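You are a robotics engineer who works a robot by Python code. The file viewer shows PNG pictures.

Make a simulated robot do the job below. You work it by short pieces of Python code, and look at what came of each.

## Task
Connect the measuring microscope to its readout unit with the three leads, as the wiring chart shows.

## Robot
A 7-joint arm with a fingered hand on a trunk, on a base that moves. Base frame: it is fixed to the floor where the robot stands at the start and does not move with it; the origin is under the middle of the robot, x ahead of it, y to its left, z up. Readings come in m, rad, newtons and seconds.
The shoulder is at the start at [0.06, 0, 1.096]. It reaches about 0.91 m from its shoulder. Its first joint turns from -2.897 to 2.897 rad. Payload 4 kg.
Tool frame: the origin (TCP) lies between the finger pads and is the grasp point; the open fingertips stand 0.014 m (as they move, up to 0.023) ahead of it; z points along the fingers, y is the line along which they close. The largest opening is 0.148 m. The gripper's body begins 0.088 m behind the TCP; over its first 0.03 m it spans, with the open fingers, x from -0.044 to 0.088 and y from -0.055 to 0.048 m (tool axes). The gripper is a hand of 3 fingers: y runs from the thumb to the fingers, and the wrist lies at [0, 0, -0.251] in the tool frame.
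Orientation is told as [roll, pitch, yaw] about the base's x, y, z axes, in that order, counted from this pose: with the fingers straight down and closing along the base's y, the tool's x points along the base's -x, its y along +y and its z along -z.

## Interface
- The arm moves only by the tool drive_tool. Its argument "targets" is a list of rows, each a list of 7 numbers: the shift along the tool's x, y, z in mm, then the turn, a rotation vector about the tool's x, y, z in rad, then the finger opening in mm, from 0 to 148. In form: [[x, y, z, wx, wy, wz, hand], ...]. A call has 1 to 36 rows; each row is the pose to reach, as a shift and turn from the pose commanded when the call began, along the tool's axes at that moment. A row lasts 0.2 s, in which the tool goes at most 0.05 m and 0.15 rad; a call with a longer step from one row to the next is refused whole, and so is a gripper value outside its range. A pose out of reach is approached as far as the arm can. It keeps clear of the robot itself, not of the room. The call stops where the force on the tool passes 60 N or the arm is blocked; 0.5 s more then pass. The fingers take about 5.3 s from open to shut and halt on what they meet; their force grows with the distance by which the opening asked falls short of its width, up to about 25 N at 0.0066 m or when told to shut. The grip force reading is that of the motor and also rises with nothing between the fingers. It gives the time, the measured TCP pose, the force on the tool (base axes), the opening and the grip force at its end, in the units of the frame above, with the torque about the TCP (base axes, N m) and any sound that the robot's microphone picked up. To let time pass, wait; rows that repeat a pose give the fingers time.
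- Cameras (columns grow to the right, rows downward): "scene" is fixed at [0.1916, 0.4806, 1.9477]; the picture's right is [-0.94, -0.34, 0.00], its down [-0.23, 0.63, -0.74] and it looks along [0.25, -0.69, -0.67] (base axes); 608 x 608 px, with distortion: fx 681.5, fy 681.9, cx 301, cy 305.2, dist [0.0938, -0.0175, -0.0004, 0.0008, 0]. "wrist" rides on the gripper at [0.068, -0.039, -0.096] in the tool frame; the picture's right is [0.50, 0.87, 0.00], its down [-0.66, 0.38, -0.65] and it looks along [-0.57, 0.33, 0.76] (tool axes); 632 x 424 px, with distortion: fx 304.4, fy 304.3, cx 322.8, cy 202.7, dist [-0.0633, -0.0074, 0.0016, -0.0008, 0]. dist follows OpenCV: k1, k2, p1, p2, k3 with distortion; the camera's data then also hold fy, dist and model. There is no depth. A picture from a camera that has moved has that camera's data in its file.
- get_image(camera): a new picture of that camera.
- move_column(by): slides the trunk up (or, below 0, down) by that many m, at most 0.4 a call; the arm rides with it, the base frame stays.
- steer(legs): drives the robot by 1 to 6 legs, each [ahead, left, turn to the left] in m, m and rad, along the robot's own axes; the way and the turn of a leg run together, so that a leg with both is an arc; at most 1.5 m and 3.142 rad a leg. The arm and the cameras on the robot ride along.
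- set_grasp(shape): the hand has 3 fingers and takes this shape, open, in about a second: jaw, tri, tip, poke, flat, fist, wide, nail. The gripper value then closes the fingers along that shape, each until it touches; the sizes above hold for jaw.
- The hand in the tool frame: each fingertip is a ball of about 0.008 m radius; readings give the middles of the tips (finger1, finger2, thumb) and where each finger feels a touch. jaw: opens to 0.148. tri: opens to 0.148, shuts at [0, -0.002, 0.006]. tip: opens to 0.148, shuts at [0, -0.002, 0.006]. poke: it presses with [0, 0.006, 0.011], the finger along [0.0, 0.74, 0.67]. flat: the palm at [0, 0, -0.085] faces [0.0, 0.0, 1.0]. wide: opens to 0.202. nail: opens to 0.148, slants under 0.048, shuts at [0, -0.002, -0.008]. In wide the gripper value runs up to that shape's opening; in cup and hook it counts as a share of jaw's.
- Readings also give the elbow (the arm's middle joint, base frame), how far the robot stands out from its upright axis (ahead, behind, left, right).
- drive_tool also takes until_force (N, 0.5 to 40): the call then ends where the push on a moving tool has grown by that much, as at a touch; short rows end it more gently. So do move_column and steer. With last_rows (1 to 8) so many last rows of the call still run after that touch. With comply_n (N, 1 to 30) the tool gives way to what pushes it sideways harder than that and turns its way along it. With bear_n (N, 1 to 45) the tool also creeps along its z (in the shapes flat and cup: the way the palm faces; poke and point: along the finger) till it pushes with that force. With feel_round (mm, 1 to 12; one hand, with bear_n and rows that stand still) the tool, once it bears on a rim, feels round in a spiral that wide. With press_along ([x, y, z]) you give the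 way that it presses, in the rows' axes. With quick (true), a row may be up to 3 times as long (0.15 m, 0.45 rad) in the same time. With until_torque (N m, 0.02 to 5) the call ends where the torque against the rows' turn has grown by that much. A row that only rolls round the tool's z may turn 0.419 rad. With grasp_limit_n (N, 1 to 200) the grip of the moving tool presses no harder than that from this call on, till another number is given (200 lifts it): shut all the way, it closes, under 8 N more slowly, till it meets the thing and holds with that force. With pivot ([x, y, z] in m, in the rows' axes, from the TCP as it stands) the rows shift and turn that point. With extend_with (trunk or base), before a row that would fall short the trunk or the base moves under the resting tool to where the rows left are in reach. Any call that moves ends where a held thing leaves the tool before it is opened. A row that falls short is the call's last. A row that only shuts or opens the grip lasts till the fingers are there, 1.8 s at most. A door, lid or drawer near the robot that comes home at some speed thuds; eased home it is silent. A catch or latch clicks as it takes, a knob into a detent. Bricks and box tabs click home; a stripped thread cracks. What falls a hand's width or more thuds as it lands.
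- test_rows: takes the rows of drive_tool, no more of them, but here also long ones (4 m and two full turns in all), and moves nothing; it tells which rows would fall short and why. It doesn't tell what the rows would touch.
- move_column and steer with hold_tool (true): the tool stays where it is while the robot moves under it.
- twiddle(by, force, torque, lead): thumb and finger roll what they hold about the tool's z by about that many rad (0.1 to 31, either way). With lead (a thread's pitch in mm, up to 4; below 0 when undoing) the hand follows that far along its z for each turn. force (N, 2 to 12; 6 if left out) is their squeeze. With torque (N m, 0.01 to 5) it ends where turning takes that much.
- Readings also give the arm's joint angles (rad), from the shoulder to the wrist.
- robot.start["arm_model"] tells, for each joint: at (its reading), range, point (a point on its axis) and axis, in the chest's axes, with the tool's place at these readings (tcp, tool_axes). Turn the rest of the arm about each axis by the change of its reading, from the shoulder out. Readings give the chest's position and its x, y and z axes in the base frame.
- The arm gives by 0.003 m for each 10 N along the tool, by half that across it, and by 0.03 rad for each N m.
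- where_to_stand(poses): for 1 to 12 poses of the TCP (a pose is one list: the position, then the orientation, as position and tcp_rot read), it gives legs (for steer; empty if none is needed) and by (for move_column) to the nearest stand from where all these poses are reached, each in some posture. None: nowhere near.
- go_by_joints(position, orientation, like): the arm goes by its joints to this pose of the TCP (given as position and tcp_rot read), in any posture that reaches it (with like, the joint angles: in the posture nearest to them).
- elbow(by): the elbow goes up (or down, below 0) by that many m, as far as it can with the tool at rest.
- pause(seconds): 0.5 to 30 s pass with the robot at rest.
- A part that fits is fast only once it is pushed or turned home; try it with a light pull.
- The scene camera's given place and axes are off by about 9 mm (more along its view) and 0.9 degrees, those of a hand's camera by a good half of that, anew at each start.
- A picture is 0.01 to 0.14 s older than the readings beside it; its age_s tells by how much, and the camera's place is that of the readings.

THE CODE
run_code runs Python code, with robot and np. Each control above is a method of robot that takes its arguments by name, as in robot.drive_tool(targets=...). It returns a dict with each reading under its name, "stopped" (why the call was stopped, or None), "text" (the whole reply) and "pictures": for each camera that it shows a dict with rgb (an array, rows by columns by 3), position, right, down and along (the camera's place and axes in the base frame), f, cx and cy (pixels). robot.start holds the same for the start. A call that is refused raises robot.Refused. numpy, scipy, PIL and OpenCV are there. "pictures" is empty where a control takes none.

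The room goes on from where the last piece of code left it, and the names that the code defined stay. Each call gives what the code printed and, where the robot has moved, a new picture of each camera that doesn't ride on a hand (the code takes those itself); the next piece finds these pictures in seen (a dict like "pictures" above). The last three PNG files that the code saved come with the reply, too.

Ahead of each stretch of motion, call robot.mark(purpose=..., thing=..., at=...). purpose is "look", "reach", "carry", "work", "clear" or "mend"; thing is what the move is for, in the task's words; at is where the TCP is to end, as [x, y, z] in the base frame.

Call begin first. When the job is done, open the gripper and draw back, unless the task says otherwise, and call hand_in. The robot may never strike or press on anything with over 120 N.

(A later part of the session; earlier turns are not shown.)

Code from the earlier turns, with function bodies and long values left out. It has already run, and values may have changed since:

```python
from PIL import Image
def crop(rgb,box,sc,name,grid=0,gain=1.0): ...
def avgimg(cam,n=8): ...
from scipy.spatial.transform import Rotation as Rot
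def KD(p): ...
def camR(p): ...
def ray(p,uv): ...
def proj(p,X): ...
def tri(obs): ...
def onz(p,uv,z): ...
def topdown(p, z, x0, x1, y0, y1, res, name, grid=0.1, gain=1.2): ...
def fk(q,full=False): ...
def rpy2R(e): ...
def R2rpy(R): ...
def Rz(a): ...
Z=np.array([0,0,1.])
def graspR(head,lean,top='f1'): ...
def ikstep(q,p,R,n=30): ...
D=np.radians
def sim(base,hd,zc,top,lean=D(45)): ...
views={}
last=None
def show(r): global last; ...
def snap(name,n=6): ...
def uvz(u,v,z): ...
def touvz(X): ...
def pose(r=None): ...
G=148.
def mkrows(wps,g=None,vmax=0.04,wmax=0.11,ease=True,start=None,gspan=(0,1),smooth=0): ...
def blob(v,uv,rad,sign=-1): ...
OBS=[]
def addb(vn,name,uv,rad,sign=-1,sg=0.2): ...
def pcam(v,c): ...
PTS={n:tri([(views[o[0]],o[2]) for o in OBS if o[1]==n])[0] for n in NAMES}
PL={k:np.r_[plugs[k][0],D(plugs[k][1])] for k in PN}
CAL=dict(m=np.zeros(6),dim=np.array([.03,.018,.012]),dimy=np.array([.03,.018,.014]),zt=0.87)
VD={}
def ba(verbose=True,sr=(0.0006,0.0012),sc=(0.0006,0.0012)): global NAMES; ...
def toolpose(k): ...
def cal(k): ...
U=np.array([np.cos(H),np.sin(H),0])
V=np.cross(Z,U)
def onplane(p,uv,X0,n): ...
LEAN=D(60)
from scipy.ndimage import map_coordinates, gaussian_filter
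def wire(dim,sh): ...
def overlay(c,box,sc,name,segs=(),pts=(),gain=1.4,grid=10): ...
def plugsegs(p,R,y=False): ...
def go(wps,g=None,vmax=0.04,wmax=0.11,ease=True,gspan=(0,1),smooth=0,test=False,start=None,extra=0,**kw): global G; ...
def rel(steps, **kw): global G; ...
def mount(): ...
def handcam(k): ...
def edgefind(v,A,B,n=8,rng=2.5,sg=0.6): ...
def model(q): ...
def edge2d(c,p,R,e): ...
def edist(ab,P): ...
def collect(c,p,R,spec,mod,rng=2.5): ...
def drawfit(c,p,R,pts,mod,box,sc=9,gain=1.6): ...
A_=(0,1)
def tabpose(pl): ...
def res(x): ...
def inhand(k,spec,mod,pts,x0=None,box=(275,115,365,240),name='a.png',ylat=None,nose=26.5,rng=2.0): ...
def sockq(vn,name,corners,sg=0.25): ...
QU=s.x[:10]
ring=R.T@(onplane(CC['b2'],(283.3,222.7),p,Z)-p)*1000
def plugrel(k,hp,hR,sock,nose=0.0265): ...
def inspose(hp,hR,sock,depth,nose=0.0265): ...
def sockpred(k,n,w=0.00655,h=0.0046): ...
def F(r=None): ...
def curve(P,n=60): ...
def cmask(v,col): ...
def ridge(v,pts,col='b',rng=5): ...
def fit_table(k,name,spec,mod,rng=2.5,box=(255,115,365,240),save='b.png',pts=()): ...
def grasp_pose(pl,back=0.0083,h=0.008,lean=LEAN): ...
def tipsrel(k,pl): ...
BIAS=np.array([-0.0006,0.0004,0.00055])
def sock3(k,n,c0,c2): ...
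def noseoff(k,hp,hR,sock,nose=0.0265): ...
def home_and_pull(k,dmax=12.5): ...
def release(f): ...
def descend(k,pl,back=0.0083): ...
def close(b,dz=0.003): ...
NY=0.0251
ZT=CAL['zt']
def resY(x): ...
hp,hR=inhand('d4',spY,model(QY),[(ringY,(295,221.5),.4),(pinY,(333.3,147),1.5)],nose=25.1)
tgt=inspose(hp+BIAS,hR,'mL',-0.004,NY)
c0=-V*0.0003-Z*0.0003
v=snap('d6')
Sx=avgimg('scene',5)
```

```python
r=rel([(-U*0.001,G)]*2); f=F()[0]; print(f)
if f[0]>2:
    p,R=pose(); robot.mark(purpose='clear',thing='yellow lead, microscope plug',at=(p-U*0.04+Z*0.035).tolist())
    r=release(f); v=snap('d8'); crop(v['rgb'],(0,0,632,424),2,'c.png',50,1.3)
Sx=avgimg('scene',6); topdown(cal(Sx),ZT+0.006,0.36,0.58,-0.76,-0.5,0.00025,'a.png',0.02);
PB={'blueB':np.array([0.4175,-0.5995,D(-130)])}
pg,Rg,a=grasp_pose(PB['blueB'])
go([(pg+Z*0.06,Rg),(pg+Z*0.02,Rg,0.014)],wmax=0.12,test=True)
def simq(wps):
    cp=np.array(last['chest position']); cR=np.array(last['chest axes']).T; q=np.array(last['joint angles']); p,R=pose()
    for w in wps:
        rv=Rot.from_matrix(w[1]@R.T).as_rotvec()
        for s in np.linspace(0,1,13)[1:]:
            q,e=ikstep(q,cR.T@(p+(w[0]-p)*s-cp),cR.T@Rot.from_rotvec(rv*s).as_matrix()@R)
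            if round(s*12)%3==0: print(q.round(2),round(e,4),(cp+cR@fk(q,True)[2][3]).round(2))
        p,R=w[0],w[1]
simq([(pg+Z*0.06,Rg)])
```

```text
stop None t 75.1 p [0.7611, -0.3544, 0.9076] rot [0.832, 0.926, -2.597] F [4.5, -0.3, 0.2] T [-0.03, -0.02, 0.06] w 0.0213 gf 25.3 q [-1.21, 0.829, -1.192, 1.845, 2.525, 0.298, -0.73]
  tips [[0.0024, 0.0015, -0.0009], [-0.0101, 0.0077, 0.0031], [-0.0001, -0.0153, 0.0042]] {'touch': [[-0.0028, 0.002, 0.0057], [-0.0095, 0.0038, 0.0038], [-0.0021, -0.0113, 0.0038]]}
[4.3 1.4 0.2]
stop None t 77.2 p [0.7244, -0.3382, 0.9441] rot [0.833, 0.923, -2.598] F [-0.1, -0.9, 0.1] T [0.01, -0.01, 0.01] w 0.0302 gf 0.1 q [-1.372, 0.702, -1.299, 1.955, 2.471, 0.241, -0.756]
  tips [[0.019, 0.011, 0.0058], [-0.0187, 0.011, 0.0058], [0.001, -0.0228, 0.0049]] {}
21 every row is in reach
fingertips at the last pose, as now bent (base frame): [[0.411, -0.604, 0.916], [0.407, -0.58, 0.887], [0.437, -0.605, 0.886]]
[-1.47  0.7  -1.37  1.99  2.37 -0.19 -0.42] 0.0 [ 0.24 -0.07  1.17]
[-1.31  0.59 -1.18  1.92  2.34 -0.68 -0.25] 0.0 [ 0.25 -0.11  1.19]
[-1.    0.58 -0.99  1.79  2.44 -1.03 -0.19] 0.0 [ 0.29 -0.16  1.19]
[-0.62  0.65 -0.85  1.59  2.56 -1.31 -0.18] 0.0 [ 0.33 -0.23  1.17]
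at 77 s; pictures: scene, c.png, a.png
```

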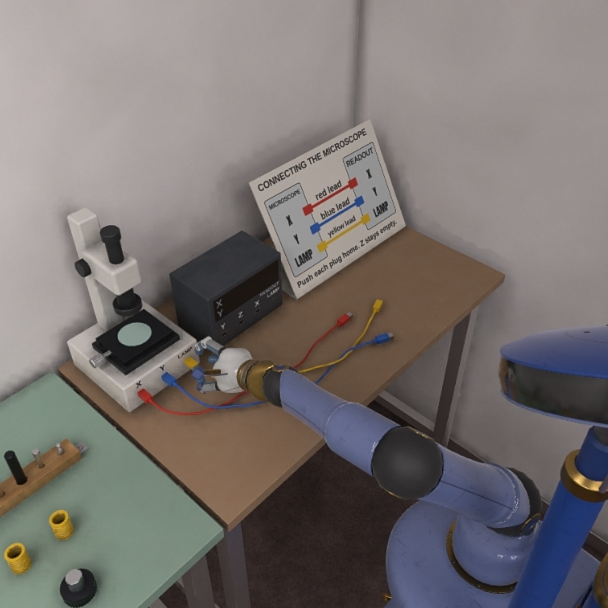

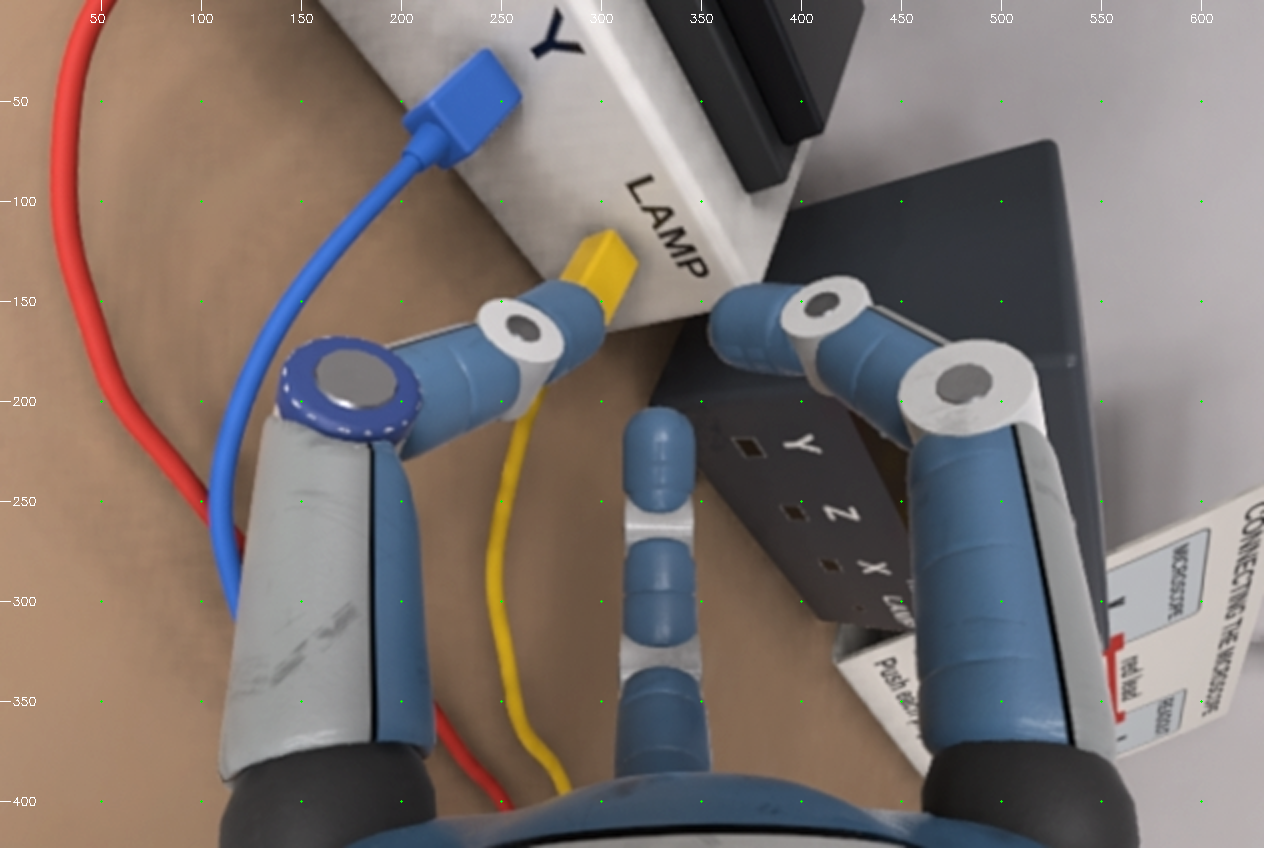

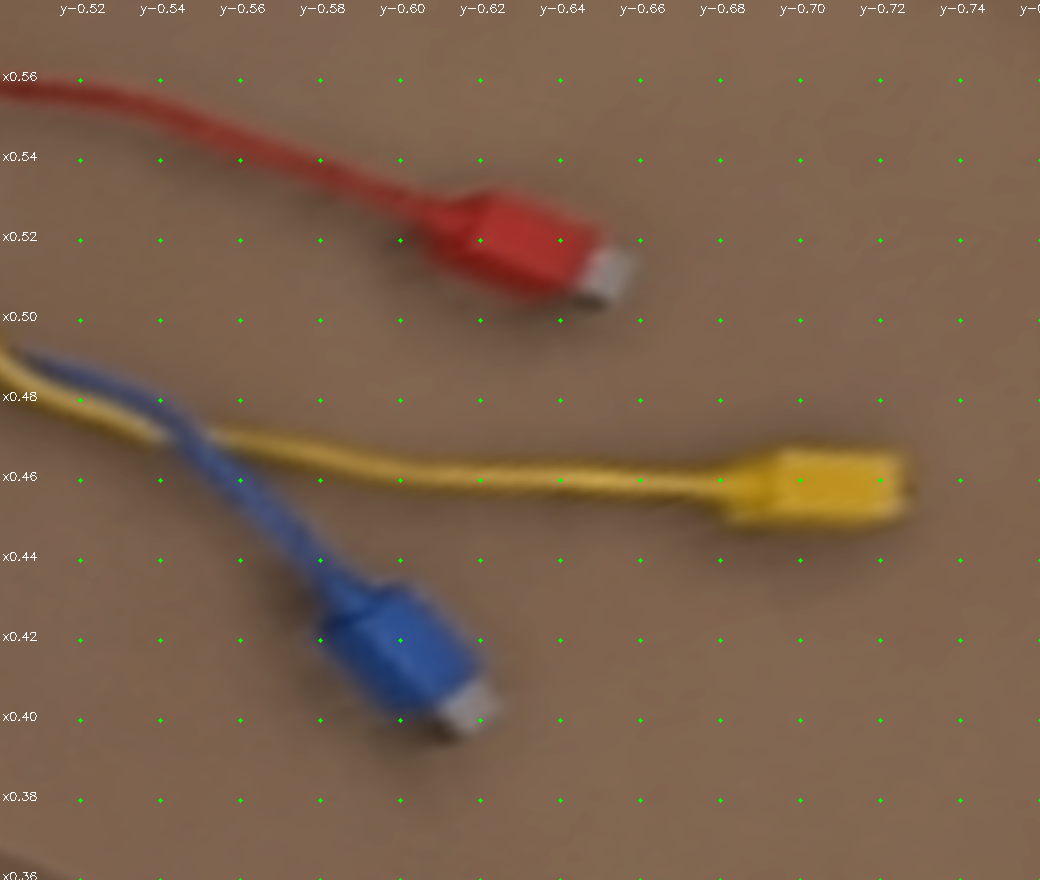

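```python
addb('d8','rY',(374.3,223.3),11,sg=.3); addb('d8','rZ',(397,255.7),9,sg=.3); addb('d8','rX',(415,282),7,sg=.3); ba(False); ZT=CAL['zt']
PB['blueB']=np.array([0.4175,-0.5995,D(-138)])
pg,Rg,a=grasp_pose(PB['blueB'],0.008,lean=D(54))
p,R=pose(); rv=Rot.from_matrix(Rg@R.T).as_rotvec()
wps=[(uvz(0.71,-0.13,0.955),Rot.from_rotvec(rv*0.3).as_matrix()@R),(pg+Z*0.05,Rg),(pg+Z*0.02,Rg,0.014)]
go(wps,wmax=0.12,test=True)
robot.mark(purpose='reach',thing='blue lead, readout plug',at=pg.tolist())
r=go(wps,wmax=0.12,g=27,gspan=(0.3,0.31)); print(pg+Z*0.02,R2rpy(Rg))
v=snap('e1'); c=cal('e1'); crop(v['rgb'],(0,0,632,424),2,'a.png',50,1.2)
Image.fromarray(drawfit(c,*tabpose(PB['blueB']),{},model(QU),(255,115,365,240),8)).save('b.png')
```

```text
21 every row is in reach
fingertips at the last pose, as now bent (base frame): [[0.408, -0.605, 0.914], [0.409, -0.579, 0.887], [0.436, -0.608, 0.886]]
stop None t 81.9 p [0.4218, -0.5939, 0.898] rot [0.612, 0.778, 1.515] F [0.2, -0.1, -0.7] T [-0.03, 0.05, -0.01] w 0.0264 gf 0.1 q [-0.415, 0.674, -0.644, 1.508, 2.611, -1.391, -0.08]
  tips [[0.0186, 0.011, 0.0056], [-0.0185, 0.0108, 0.0061], [-0.0005, -0.0205, 0.0065]] {}
[ 0.4223 -0.5952  0.8975] [0.6028 0.7763 1.5095]
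at 82 s; pictures: scene, a.png, b.png
```

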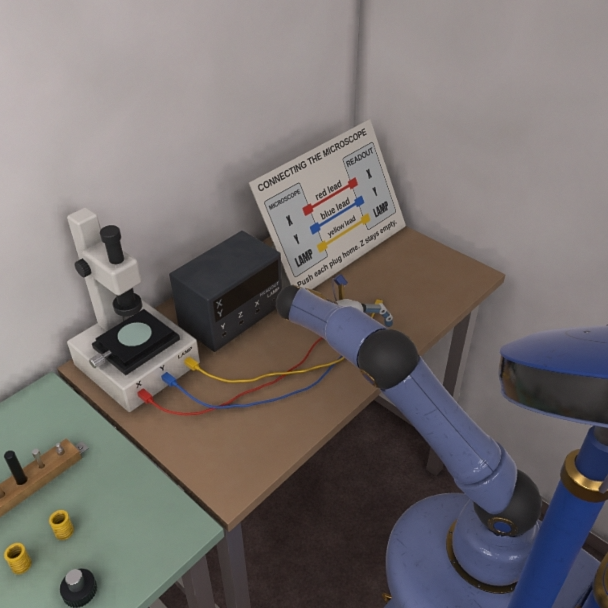

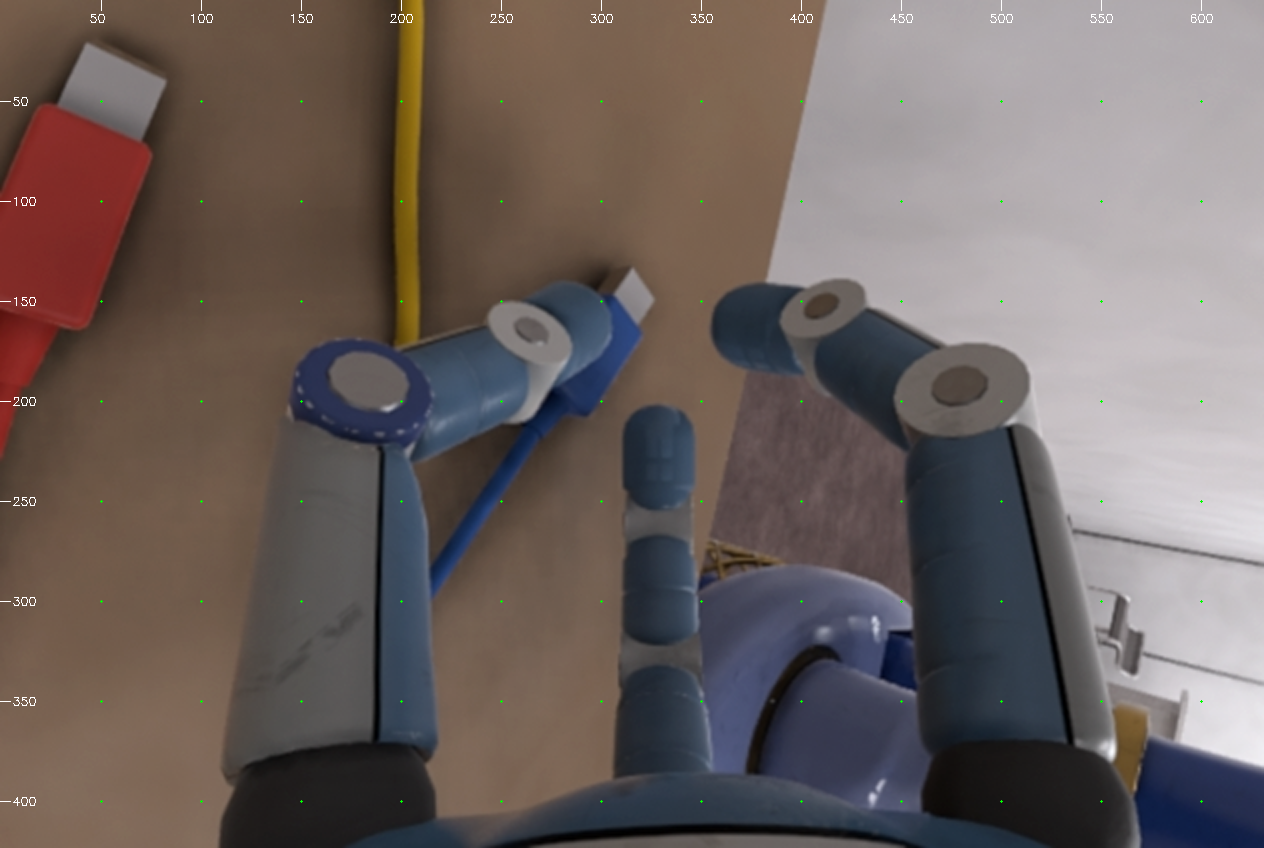

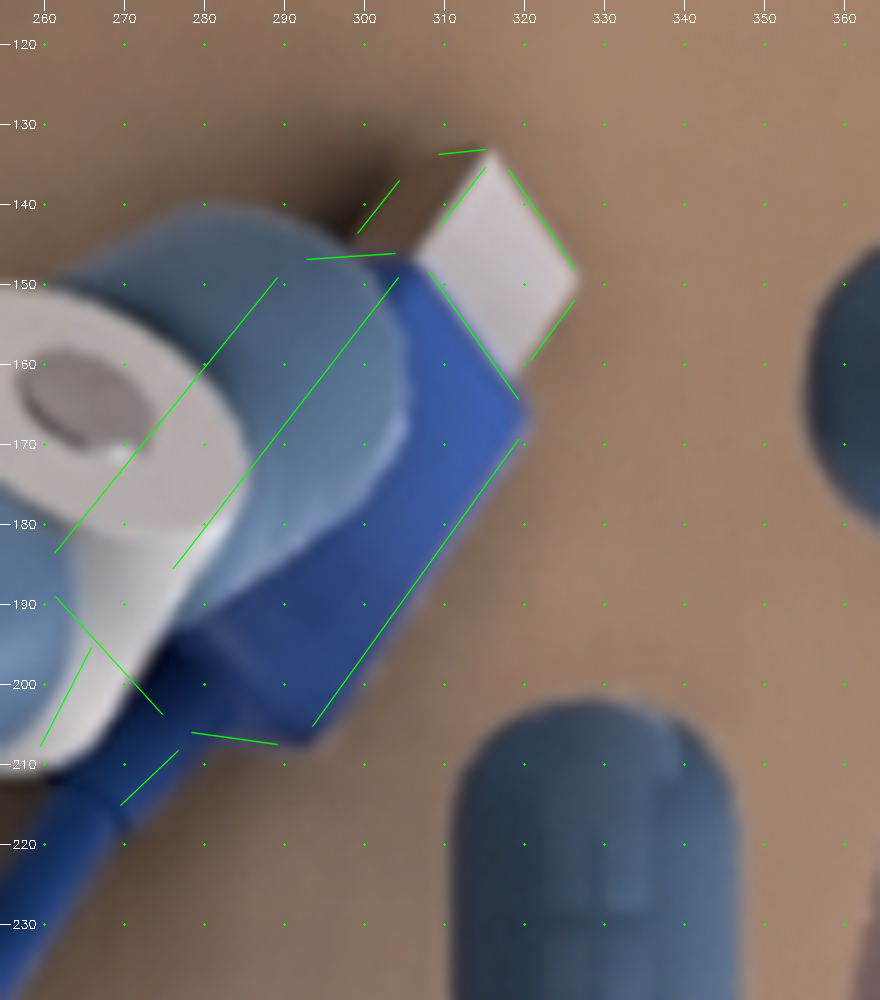

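```python
def fit_tab(k,x0,spec,mod,**kw):
    PL['tmp']=np.array(x0,float)
    try: return fit_table(k,'tmp',spec,mod,**kw)
    finally: del PL['tmp']
spH=dict(bTR=A_,bFT=A_,bRR=(0.4,1),sTL=A_,sTR=A_,sFT=A_,rR=A_)
pl=fit_tab('e1',PB['blueB'],spH,model(QU),save=None,rng=3.5)
c=cal('e1'); p,R=tabpose(pl); print([(R.T@(onz(c,uv,ZT+0.0025)-p)*1000).round(1) for uv in [(203,100),(203,140),(204,170)]])
def descend(k,pl,back=0.0083,lean=LEAN,f=3):
    pg,Rg,a=grasp_pose(pl,back,lean=lean)
    r=go([(pg+Z*0.014,Rg),(pg+Z*0.007,Rg),(pg+Z*0.0,Rg,0.002)],vmax=0.005,ease=False,start=toolpose(k),until_force=f); return pg,Rg,a
pg,Rg,a=descend('e1',pl,0.008,D(54),4); print(pg)
v=snap('e2'); pl2=fit_tab('e2',pl,spH,model(QU),rng=3,box=(195,105,365,260)); tipsrel('e2',pl2)
```

```text
tmp moved [-0.4138  0.4297] 2.502835438160756 cost 9.9 41
[array([-5.8, 55.2, -3.7]), array([-18.4,  44.2,  -3.7]), array([-27.6,  35.7,  -3.7])]
stop stopped in row 7: the force on the tool changed by as much as was asked; the commanded pose now lies on the row's line, as far along as the tool got t 84.0 p [0.4206, -0.5957, 0.8801] rot [0.597, 0.778, 1.548] F [-0.1, -0.2, 0.3] T [-0.02, -0.01, 0.01] w 0.0275 gf 0.1 q [-0.426, 0.668, -0.632, 1.573, 2.592, -1.316, -0.052]
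  tips [[0.0186, 0.011, 0.0056], [-0.0185, 0.0108, 0.0061], [0.0006, -0.0208, 0.0052]] {'touch': [None, None, [-0.0048, -0.0234, 0.0147]], 'stopped in row 7': "the force on the tool changed by as much as was asked; the commanded pose now lies on the row's line, as far along as the tool got"}
[ 0.4217 -0.5945  0.8775]
tmp moved [ 0.4102 -0.5734] 0.6248583521435694 cost 7.9 46
tips in plug frame [[10.9, -0.5, 34.4], [-8.0, -18.5, 8.0], [-7.8, 18.4, 9.3]]
at 84 s; pictures: scene, b.png
```

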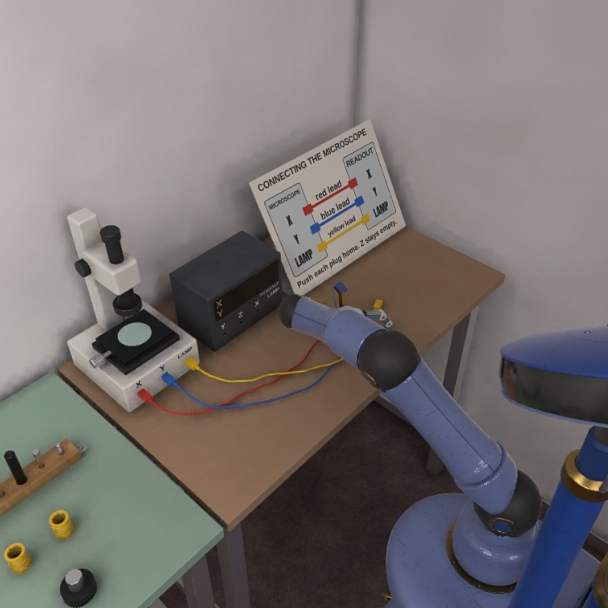

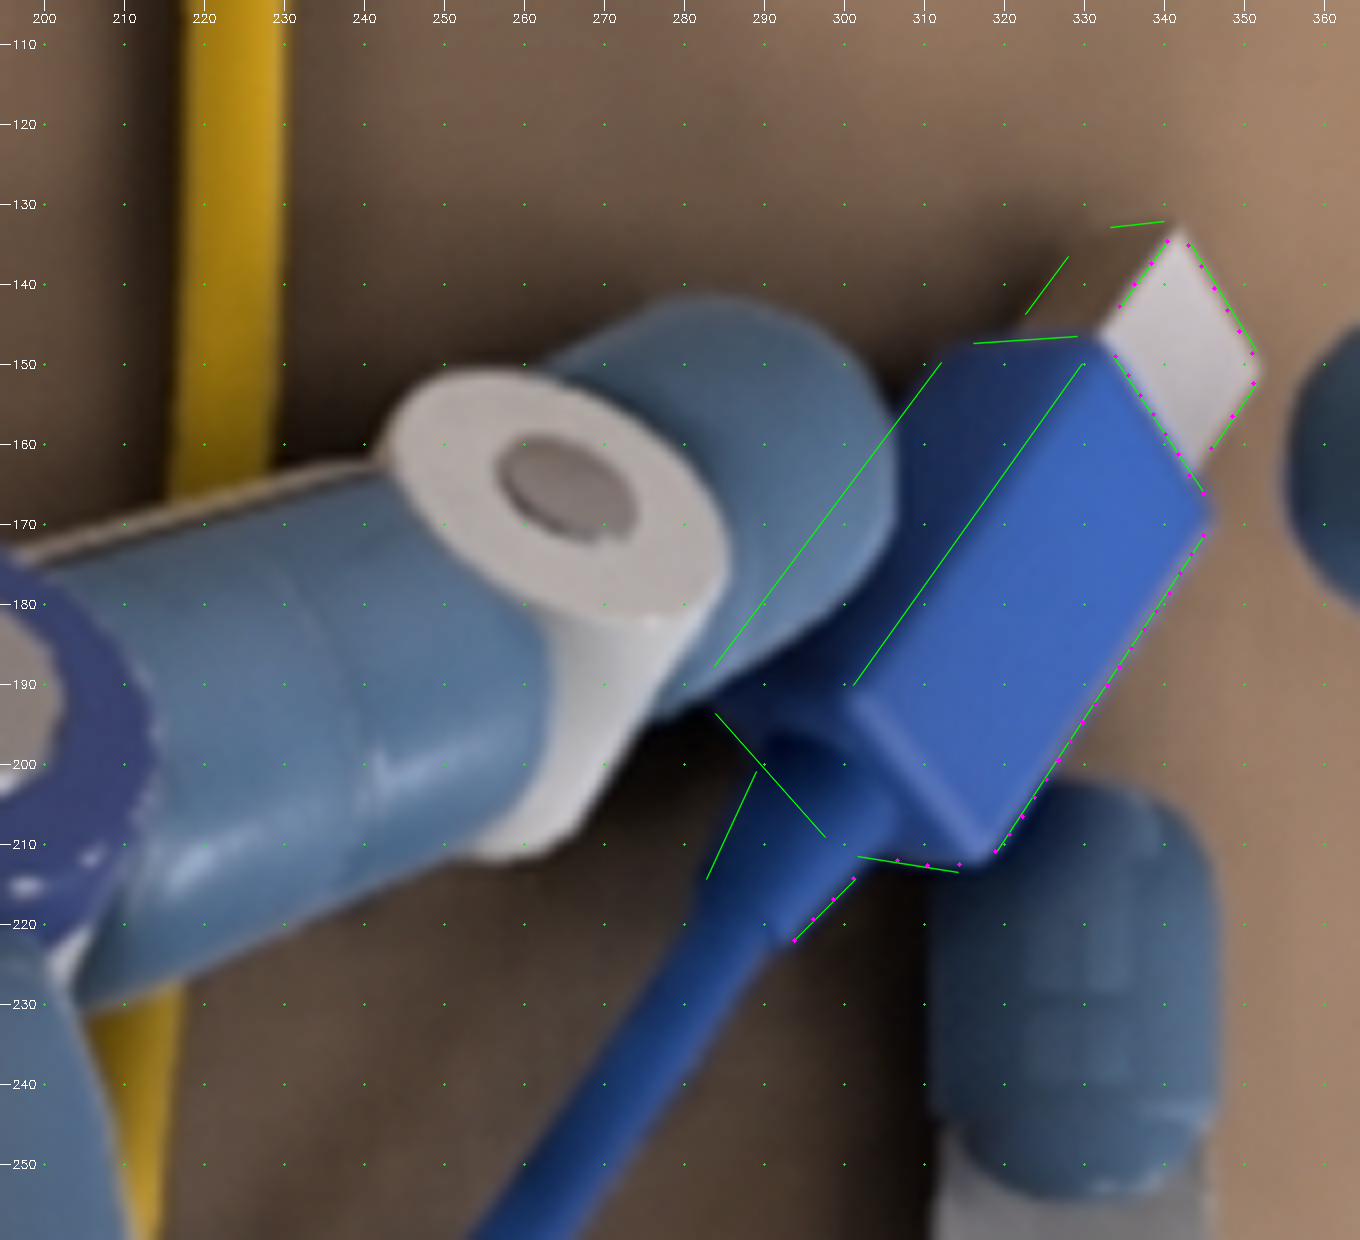

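```python
def close54(a,lat=0):
    l=np.cross(Z,a); b=-a*0.0019+l*lat; w=-l*D(6)
    return rel([(b*.5-Z*0.0003,27,w*.5),(b-Z*0.0012,23,w),(b-Z*0.0022,18,w),(b-Z*0.0027,13,w),(b-Z*0.0027,4,w)])
r=close54(a); v=snap('e3'); tipsrel('e3',pl2)
spT2=dict(bFT=(0,0.85),bFL=(0.2,1),sTL=A_,sTR=A_,sFT=A_,rL=A_,rR=A_,bRR=(0.5,1))
hp,hR=inhand('e3',spT2,model(QU),[(ring,(295,222.7),3),((26,6,4.1),(341,134),3)],rng=3)
```

```text
stop None t 85.6 p [0.4213, -0.593, 0.8788] rot [0.7, 0.853, 1.62] F [-0.3, 1.1, 2.6] T [-0.05, 0.08, -0.03] w 0.0217 gf 24.9 q [-0.457, 0.724, -0.646, 1.569, 2.543, -1.344, 0.002]
  tips [[0.0026, 0.0019, -0.0011], [-0.0096, 0.0081, 0.003], [0.0004, -0.0151, 0.0036]] {'touch': [[-0.003, 0.0053, 0.0068], [-0.0082, 0.0041, 0.0034], [-0.0012, -0.0094, 0.0037]]}
tips in plug frame [[-7.4, -1.7, 22.3], [-7.7, -13.1, 13.7], [-8.3, 12.0, 11.1]]
pose [  6.94   0.4  -10.16  -1.67   3.66   1.27] sd [0.46 0.43 0.54 0.93 0.56 0.52] cost 10.0 41 nose [ 33.38   0.98 -11.86] [0.45 0.34 0.37]
tips [[0.6, -0.3, 3.3], [0.5, -11.8, -5.2], [-0.5, 13.3, -8.0]]
at 86 s; pictures: scene, a.png
```

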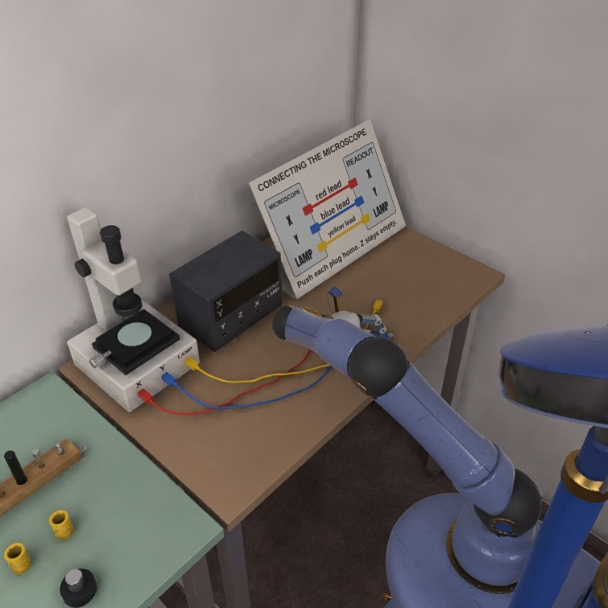

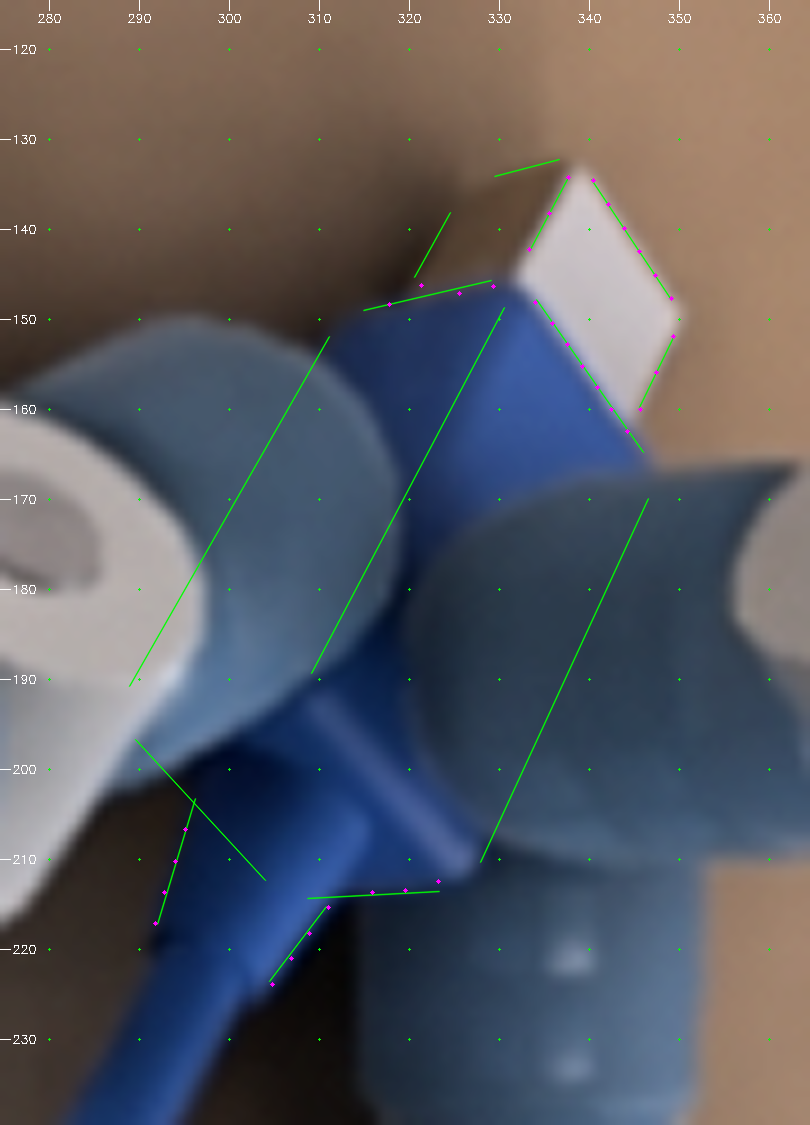

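```python
p,R=pose()
hR2=Rot.from_euler('xyz',[-0.5,5.5,1],degrees=True).as_matrix(); hp2=hp+np.array([0.0005,-0.0003,-0.002])
tgt=inspose(hp2,hR2,'rY',-0.010); rv=Rot.from_matrix(tgt[1]@R.T).as_rotvec(); Rs=lambda s:Rot.from_rotvec(rv*s).as_matrix()@R
wps=[(p+Z*0.035+V*0.005,R,0.015),(uvz(0.69,-0.34,0.93),Rs(0.55),0.022),(uvz(0.785,-0.19,0.92),tgt[1],0.022),(tgt[0],tgt[1],0.014)]
go(wps,test=True,wmax=0.11); simq([tgt])
robot.mark(purpose='carry',thing='blue lead, to readout Y',at=tgt[0].tolist())
r=go(wps,wmax=0.11,start=toolpose('e3')); print(tgt[0],R2rpy(tgt[1]),r['elbow'])
v=snap('e4'); crop(v['rgb'],(0,0,632,424),2,'a.png',50,1.4); crop(v['rgb'],(275,100,375,240),10,'b.png',10,2); print(sockpred('e4','rY'))
```

```text
27 every row is in reach
fingertips at the last pose, as now bent (base frame): [[0.703, -0.444, 0.911], [0.698, -0.456, 0.902], [0.707, -0.432, 0.899]]
[-0.6   0.56 -0.53  1.79  2.23 -1.11  0.06] 0.0 [ 0.31 -0.23  1.18]
[-0.69  0.43 -0.49  1.96  1.85 -0.85  0.14] 0.0 [ 0.27 -0.22  1.21]
[-0.69  0.36 -0.5   2.07  1.28 -0.54  0.36] 0.0 [ 0.25 -0.22  1.22]
[-0.27  0.36 -0.15  2.01  0.25 -0.37  0.92] 0.0 [ 0.25 -0.27  1.22]
stop None t 91.5 p [0.7026, -0.4422, 0.9053] rot [0.808, 0.914, -2.614] F [0.2, -0.5, -0.9] T [0.01, 0.02, -0.01] w 0.0212 gf 24.6 q [-0.387, 0.37, -0.293, 2.014, 0.134, -0.36, 1.075]
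  tips [[0.0013, 0.0016, -0.0007], [-0.0118, 0.0068, 0.0039], [0.0004, -0.0151, 0.0036]] {'touch': [[-0.0014, -0.0001, 0.0044], [-0.0093, 0.0026, 0.0041], [-0.0022, -0.0104, 0.0034]]}
[ 0.7022 -0.4444  0.9084] [ 0.8215  0.916  -2.6101] [0.2571, -0.2607, 1.2164]
[[334.8799 124.951 ]
 [349.2024 120.9149]
 [360.4862 140.0281]
 [346.4078 143.2559]]
at 92 s; pictures: scene, a.png, b.png
```

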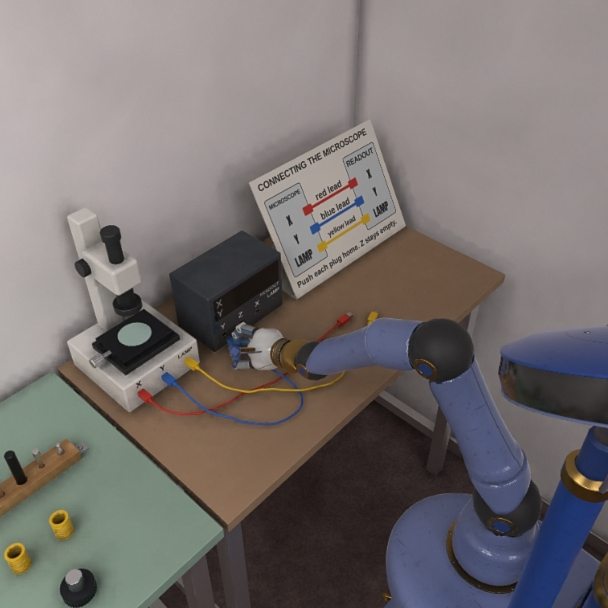

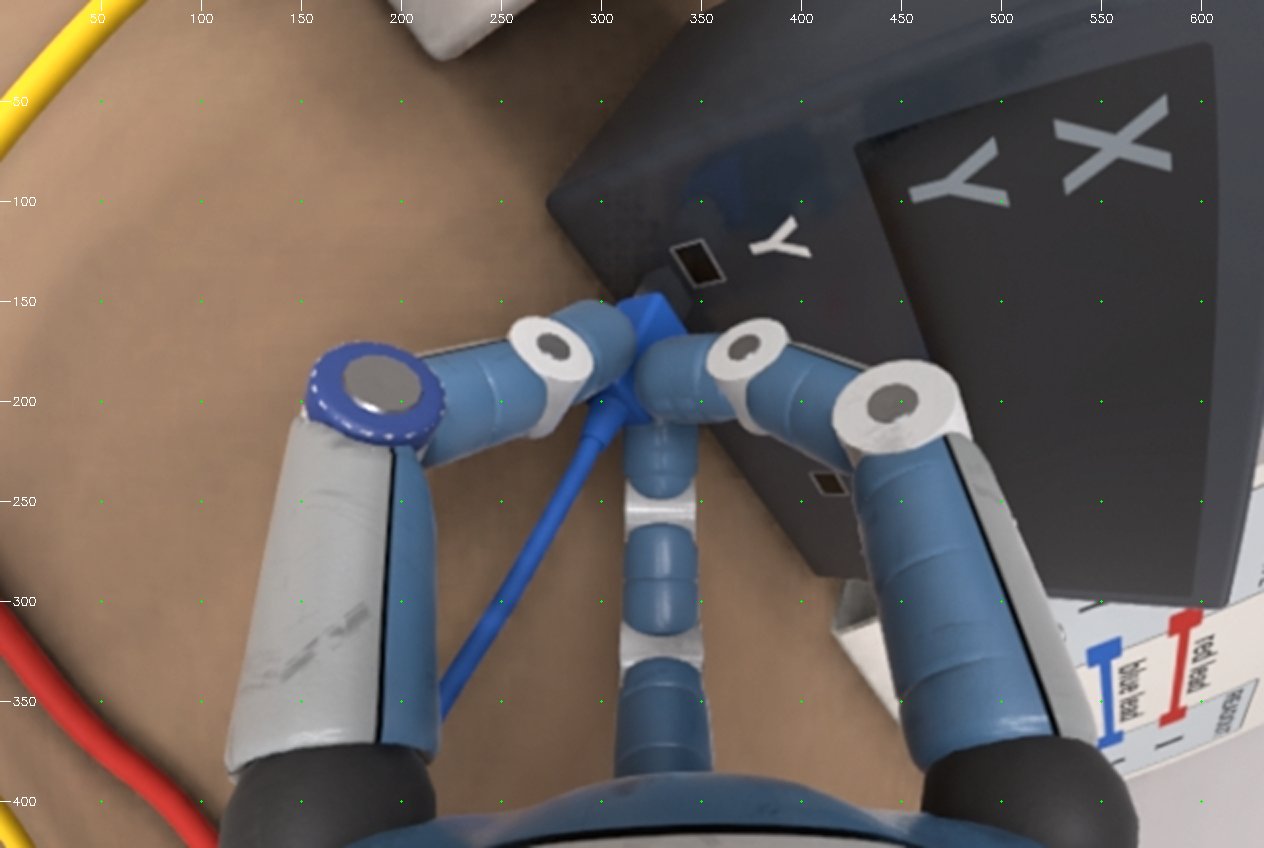

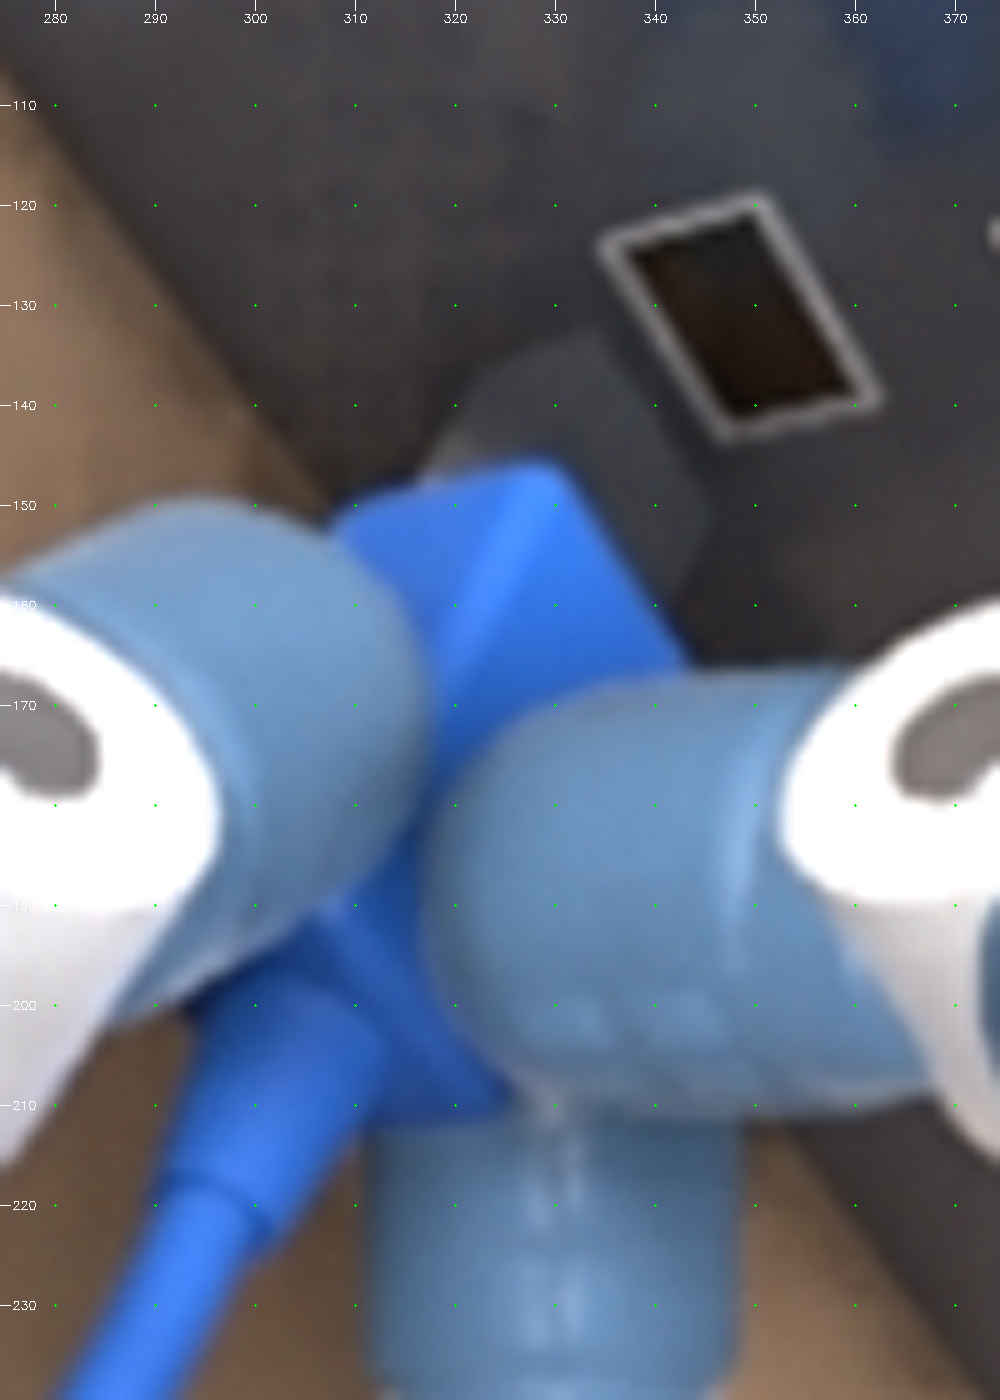

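```python
def rimq(vn,name,corners,sg=0.25):
    v=views[vn]; g=gaussian_filter(v['rgbf'].mean(2),0.5); C=np.array(corners,float); Ls=[]; ts=np.arange(-2.5,2.51,.1)
    for i in range(4):
        A,B=C[i],C[(i+1)%4]; d=(B-A)/np.linalg.norm(B-A); n=np.array([-d[1],d[0]]); P=[]
        for s in np.linspace(.2,.8,8):
            Qq=A+(B-A)*s+ts[:,None]*n; w=map_coordinates(g,[Qq[:,1],Qq[:,0]],order=3); w=np.clip(w-(0.4*w.min()+0.6*w.max()),0,None); P.append(w@Qq/w.sum())
        P=np.array(P); m=P.mean(0); d=np.linalg.svd(P-m)[2][0]; Ls.append(np.cross(np.r_[m,1],np.r_[m+d,1]))
    K=[np.cross(Ls[i-1],Ls[i]) for i in range(4)]; K=[k/k[2] for k in K]; cc=np.cross(np.cross(K[0],K[2]),np.cross(K[1],K[3])); OBS.append((vn,name,cc[:2]/cc[2],sg)); return np.array(K)[:,:2]
K=rimq('e4','rY',[(335,123.7),(350.5,119.5),(362,139.3),(347,143)]); addb('e4','rX',(414.5,241),10,sg=0.6); ba(False)
c=cal('e4'); print(touvz(PTS['rY']),[(touvz(onplane(c,uv,PTS['rY'],U)-PTS['rY'])*1000)[1:].round(2) for uv in K],VD['e4'],CAL['m'])
sp=dict(bFT=(0,0.85),bFL=(0.1,1),sFT=A_,sBL=A_,sFL=A_,sTR=A_,rL=A_,rR=A_,bRR=(0.5,1))
hp,hR=inhand('e4',sp,model(QU),[(ring,(296,220.7),.4),((26,6,4.1),(334.3,132.3),1),((26,-6,4.1),(346,150),1)])
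plugrel('e4',hp+BIAS,hR,'rY')
```

```text
[ 0.8637 -0.1431  0.8971] [array([ 6.94, -4.91]), array([6.85, 5.03]), array([-6.81,  4.96]), array([-7.05, -5.11])] [-0.0006  0.0004 -0.0007 -0.0004  0.0012  0.0009] [ 0.0033 -0.0064 -0.006  -0.01    0.0035  0.0001]
pose [  7.44   0.42 -11.93  -0.71   6.93   0.05] sd [0.4  0.38 0.5  1.1  0.47 0.42] cost 6.7 46 nose [ 33.74   0.45 -15.13] [0.42 0.26 0.35]
tips [[0.4, -0.7, 2.0], [-0.0, -11.8, -7.9], [-0.5, 13.3, -8.0]]
nose rel [-11.1061   2.3975  -3.4294] [ 0.1158  1.8393 -0.5857]
at 92 s; pictures: a.png
```

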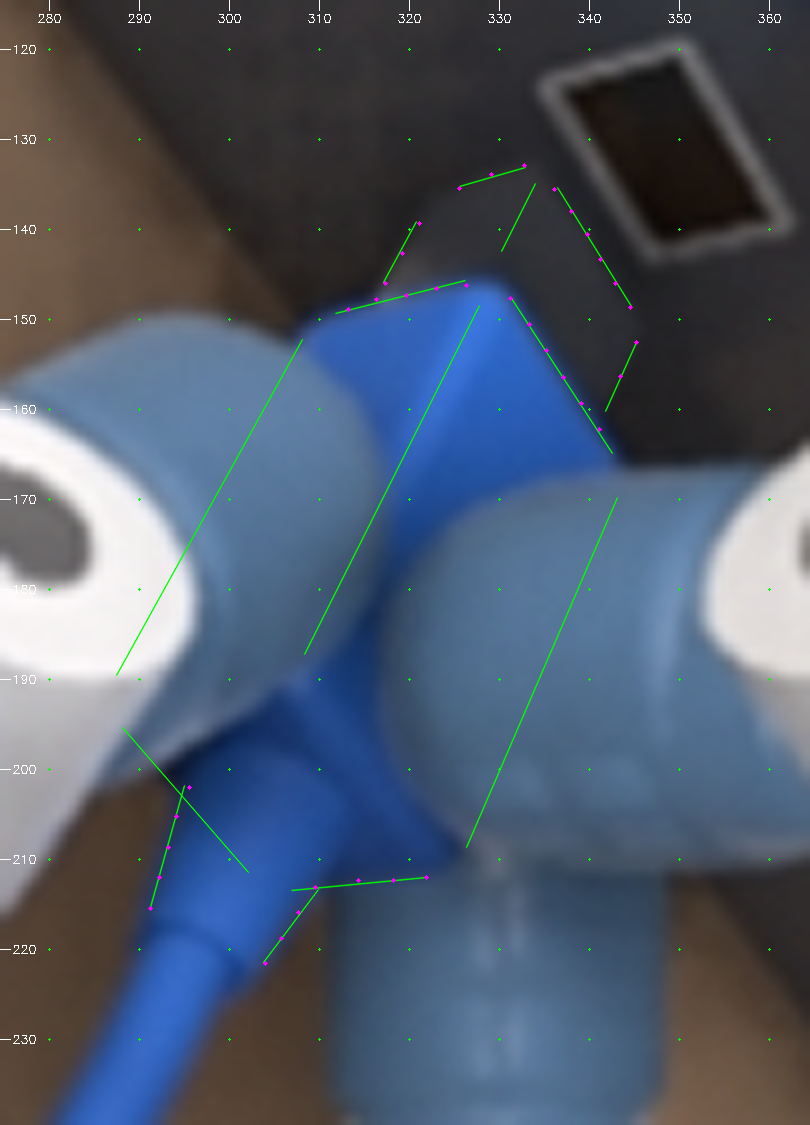

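```python
BIAS=BIAS*0.5
tgt=inspose(hp+BIAS,hR,'rY',-0.004)
r=go([tgt],vmax=0.005,wmax=0.04,start=toolpose('e4')); print(tgt[0],R2rpy(tgt[1]))
def rimsegs(n,w=0.0069,h=0.005):
    C=[PTS[n]+V*a*w+Z*b*h for a,b in [(1,-1),(1,1),(-1,1),(-1,-1)]]; return [(C[i-1],C[i]) for i in range(4)]
v=snap('e5'); overlay(cal('e5'),(275,110,375,240),10,'b.png',rimsegs('rY'),gain=2); print(sockpred('e5','rY',0.0069,0.005))
plugrel('e5',hp+BIAS,hR,'rY')
```

```text
stop None t 92.6 p [0.7073, -0.4475, 0.9104] rot [0.856, 0.928, -2.567] F [-0.6, 0.0, -0.8] T [-0.02, 0.0, 0.03] w 0.0216 gf 25.0 q [-0.363, 0.384, -0.278, 2.007, 0.101, -0.396, 1.089]
  tips [[0.0013, 0.0016, -0.0007], [-0.0118, 0.0068, 0.0039], [0.0004, -0.0151, 0.0036]] {'touch': [[-0.0031, 0.001, 0.0054], [-0.0087, 0.0033, 0.0031], [-0.0016, -0.0113, 0.0034]]}
[ 0.7077 -0.4473  0.9078] [ 0.8533  0.9323 -2.5685]
[[320.4186 130.3408]
 [335.9548 125.814 ]
 [348.3846 146.1774]
 [333.1179 149.7744]]
nose rel [-4.089  -0.2774  1.3484] [-0.2954  0.1009 -0.0552]
at 93 s; pictures: scene, b.png
```

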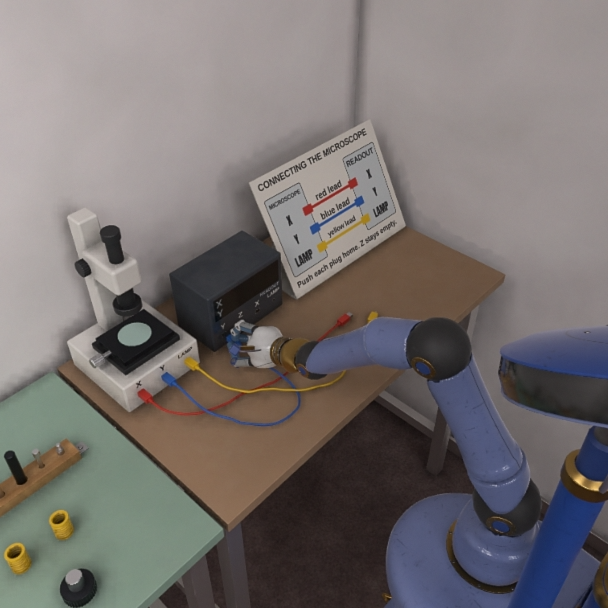

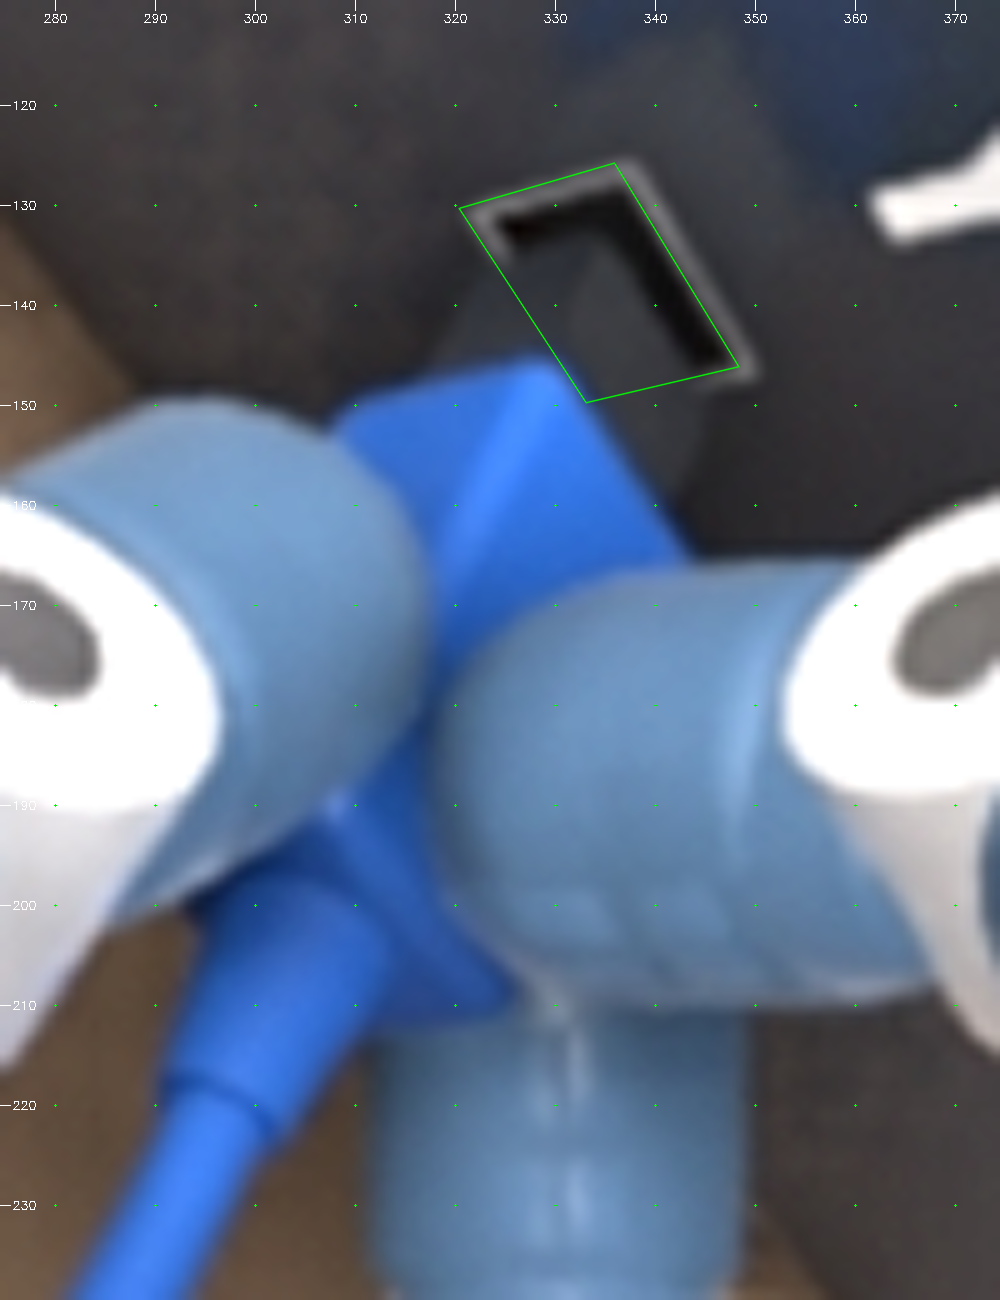

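```python
def push_in(k,sock,dpx,label,nose=0.0265,depth=0.012):
    OBS.append((k,sock,proj(cal(k),PTS[sock])[0]+np.array(dpx),0.35)); ba(False)
    o=noseoff(k,hp+BIAS,hR,sock,nose); print(o*1000); c0=-V*o[1]-Z*o[2]
    robot.mark(purpose='work',thing=label,at=inspose(hp,hR,sock,depth,nose)[0].tolist())
    r=rel([(c0+U*d,G) for d in np.arange(0.001,-o[0]+depth+0.0005,0.002)],until_force=5.5); print(F())
    v=snap(k+'i'); o=noseoff(k+'i',hp+BIAS,hR,sock,nose); print(o*1000); crop(v['rgb'],(275,95,385,240),6,'a.png',10,2)
    return o
o=push_in('e5','rY',(1.3,0.6),'blue lead, push into readout Y')
if o[0]>0.0035:
    f=home_and_pull('e7',18.5-o[0]*1000); plugrel('e7',hp+BIAS,hR,'rY')
```

```text
[-3.9996  0.136   0.7976]
stop stopped in row 8: the force on the tool changed by as much as was asked; the commanded pose now lies on the row's line, as far along as the tool got t 94.7 p [0.7159, -0.4502, 0.9084] rot [0.856, 0.928, -2.566] F [-0.5, 1.0, -0.9] T [0.01, 0.0, 0.05] w 0.0215 gf 24.8 q [-0.351, 0.405, -0.269, 1.972, 0.094, -0.384, 1.096]
  tips [[0.0019, 0.0017, -0.0015], [-0.0118, 0.0068, 0.0039], [0.0004, -0.0151, 0.0036]] {'touch': [[-0.0015, 0.0012, 0.0052], [-0.0089, 0.0033, 0.0035], [-0.0024, -0.011, 0.0027]]}
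(array([-0.8,  0.7, -0.9]), array([0.01, 0.  , 0.05]))
[5.1924 0.6734 0.4615]
stop None t 96.6 p [0.7214, -0.454, 0.9098] rot [0.847, 0.923, -2.575] F [-15.3, 6.8, -0.1] T [0.04, 0.12, 0.04] w 0.0228 gf 25.0 q [-0.339, 0.422, -0.26, 1.934, 0.089, -0.356, 1.101]
  tips [[0.0019, 0.0011, -0.0008], [-0.0118, 0.0068, 0.0039], [0.0004, -0.0159, 0.0026]] {'touch': [[-0.0031, 0.0001, 0.0039], [-0.0097, 0.0024, 0.004], [-0.0015, -0.0123, 0.0036]], 'heard': 'snap'}
[-16.7   0.5  -0.1]
stop None t 97.9 p [0.7206, -0.4538, 0.9078] rot [0.855, 0.927, -2.569] F [1.7, 0.3, -0.6] T [0.0, 0.0, 0.01] w 0.0227 gf 25.1 q [-0.339, 0.417, -0.26, 1.95, 0.091, -0.375, 1.1]
  tips [[0.0029, 0.0009, -0.0007], [-0.0109, 0.007, 0.003], [0.0004, -0.0159, 0.0026]] {'touch': [[-0.0033, -0.0002, 0.003], [-0.0089, 0.0029, 0.0048], [-0.0024, -0.0128, 0.0038]]}
[ 1.5  0.9 -0.6]
nose rel [11.391  -0.1881 -0.2701] [-0.3344  0.1387 -0.0799]
at 98 s; pictures: scene, a.png, b.png
```

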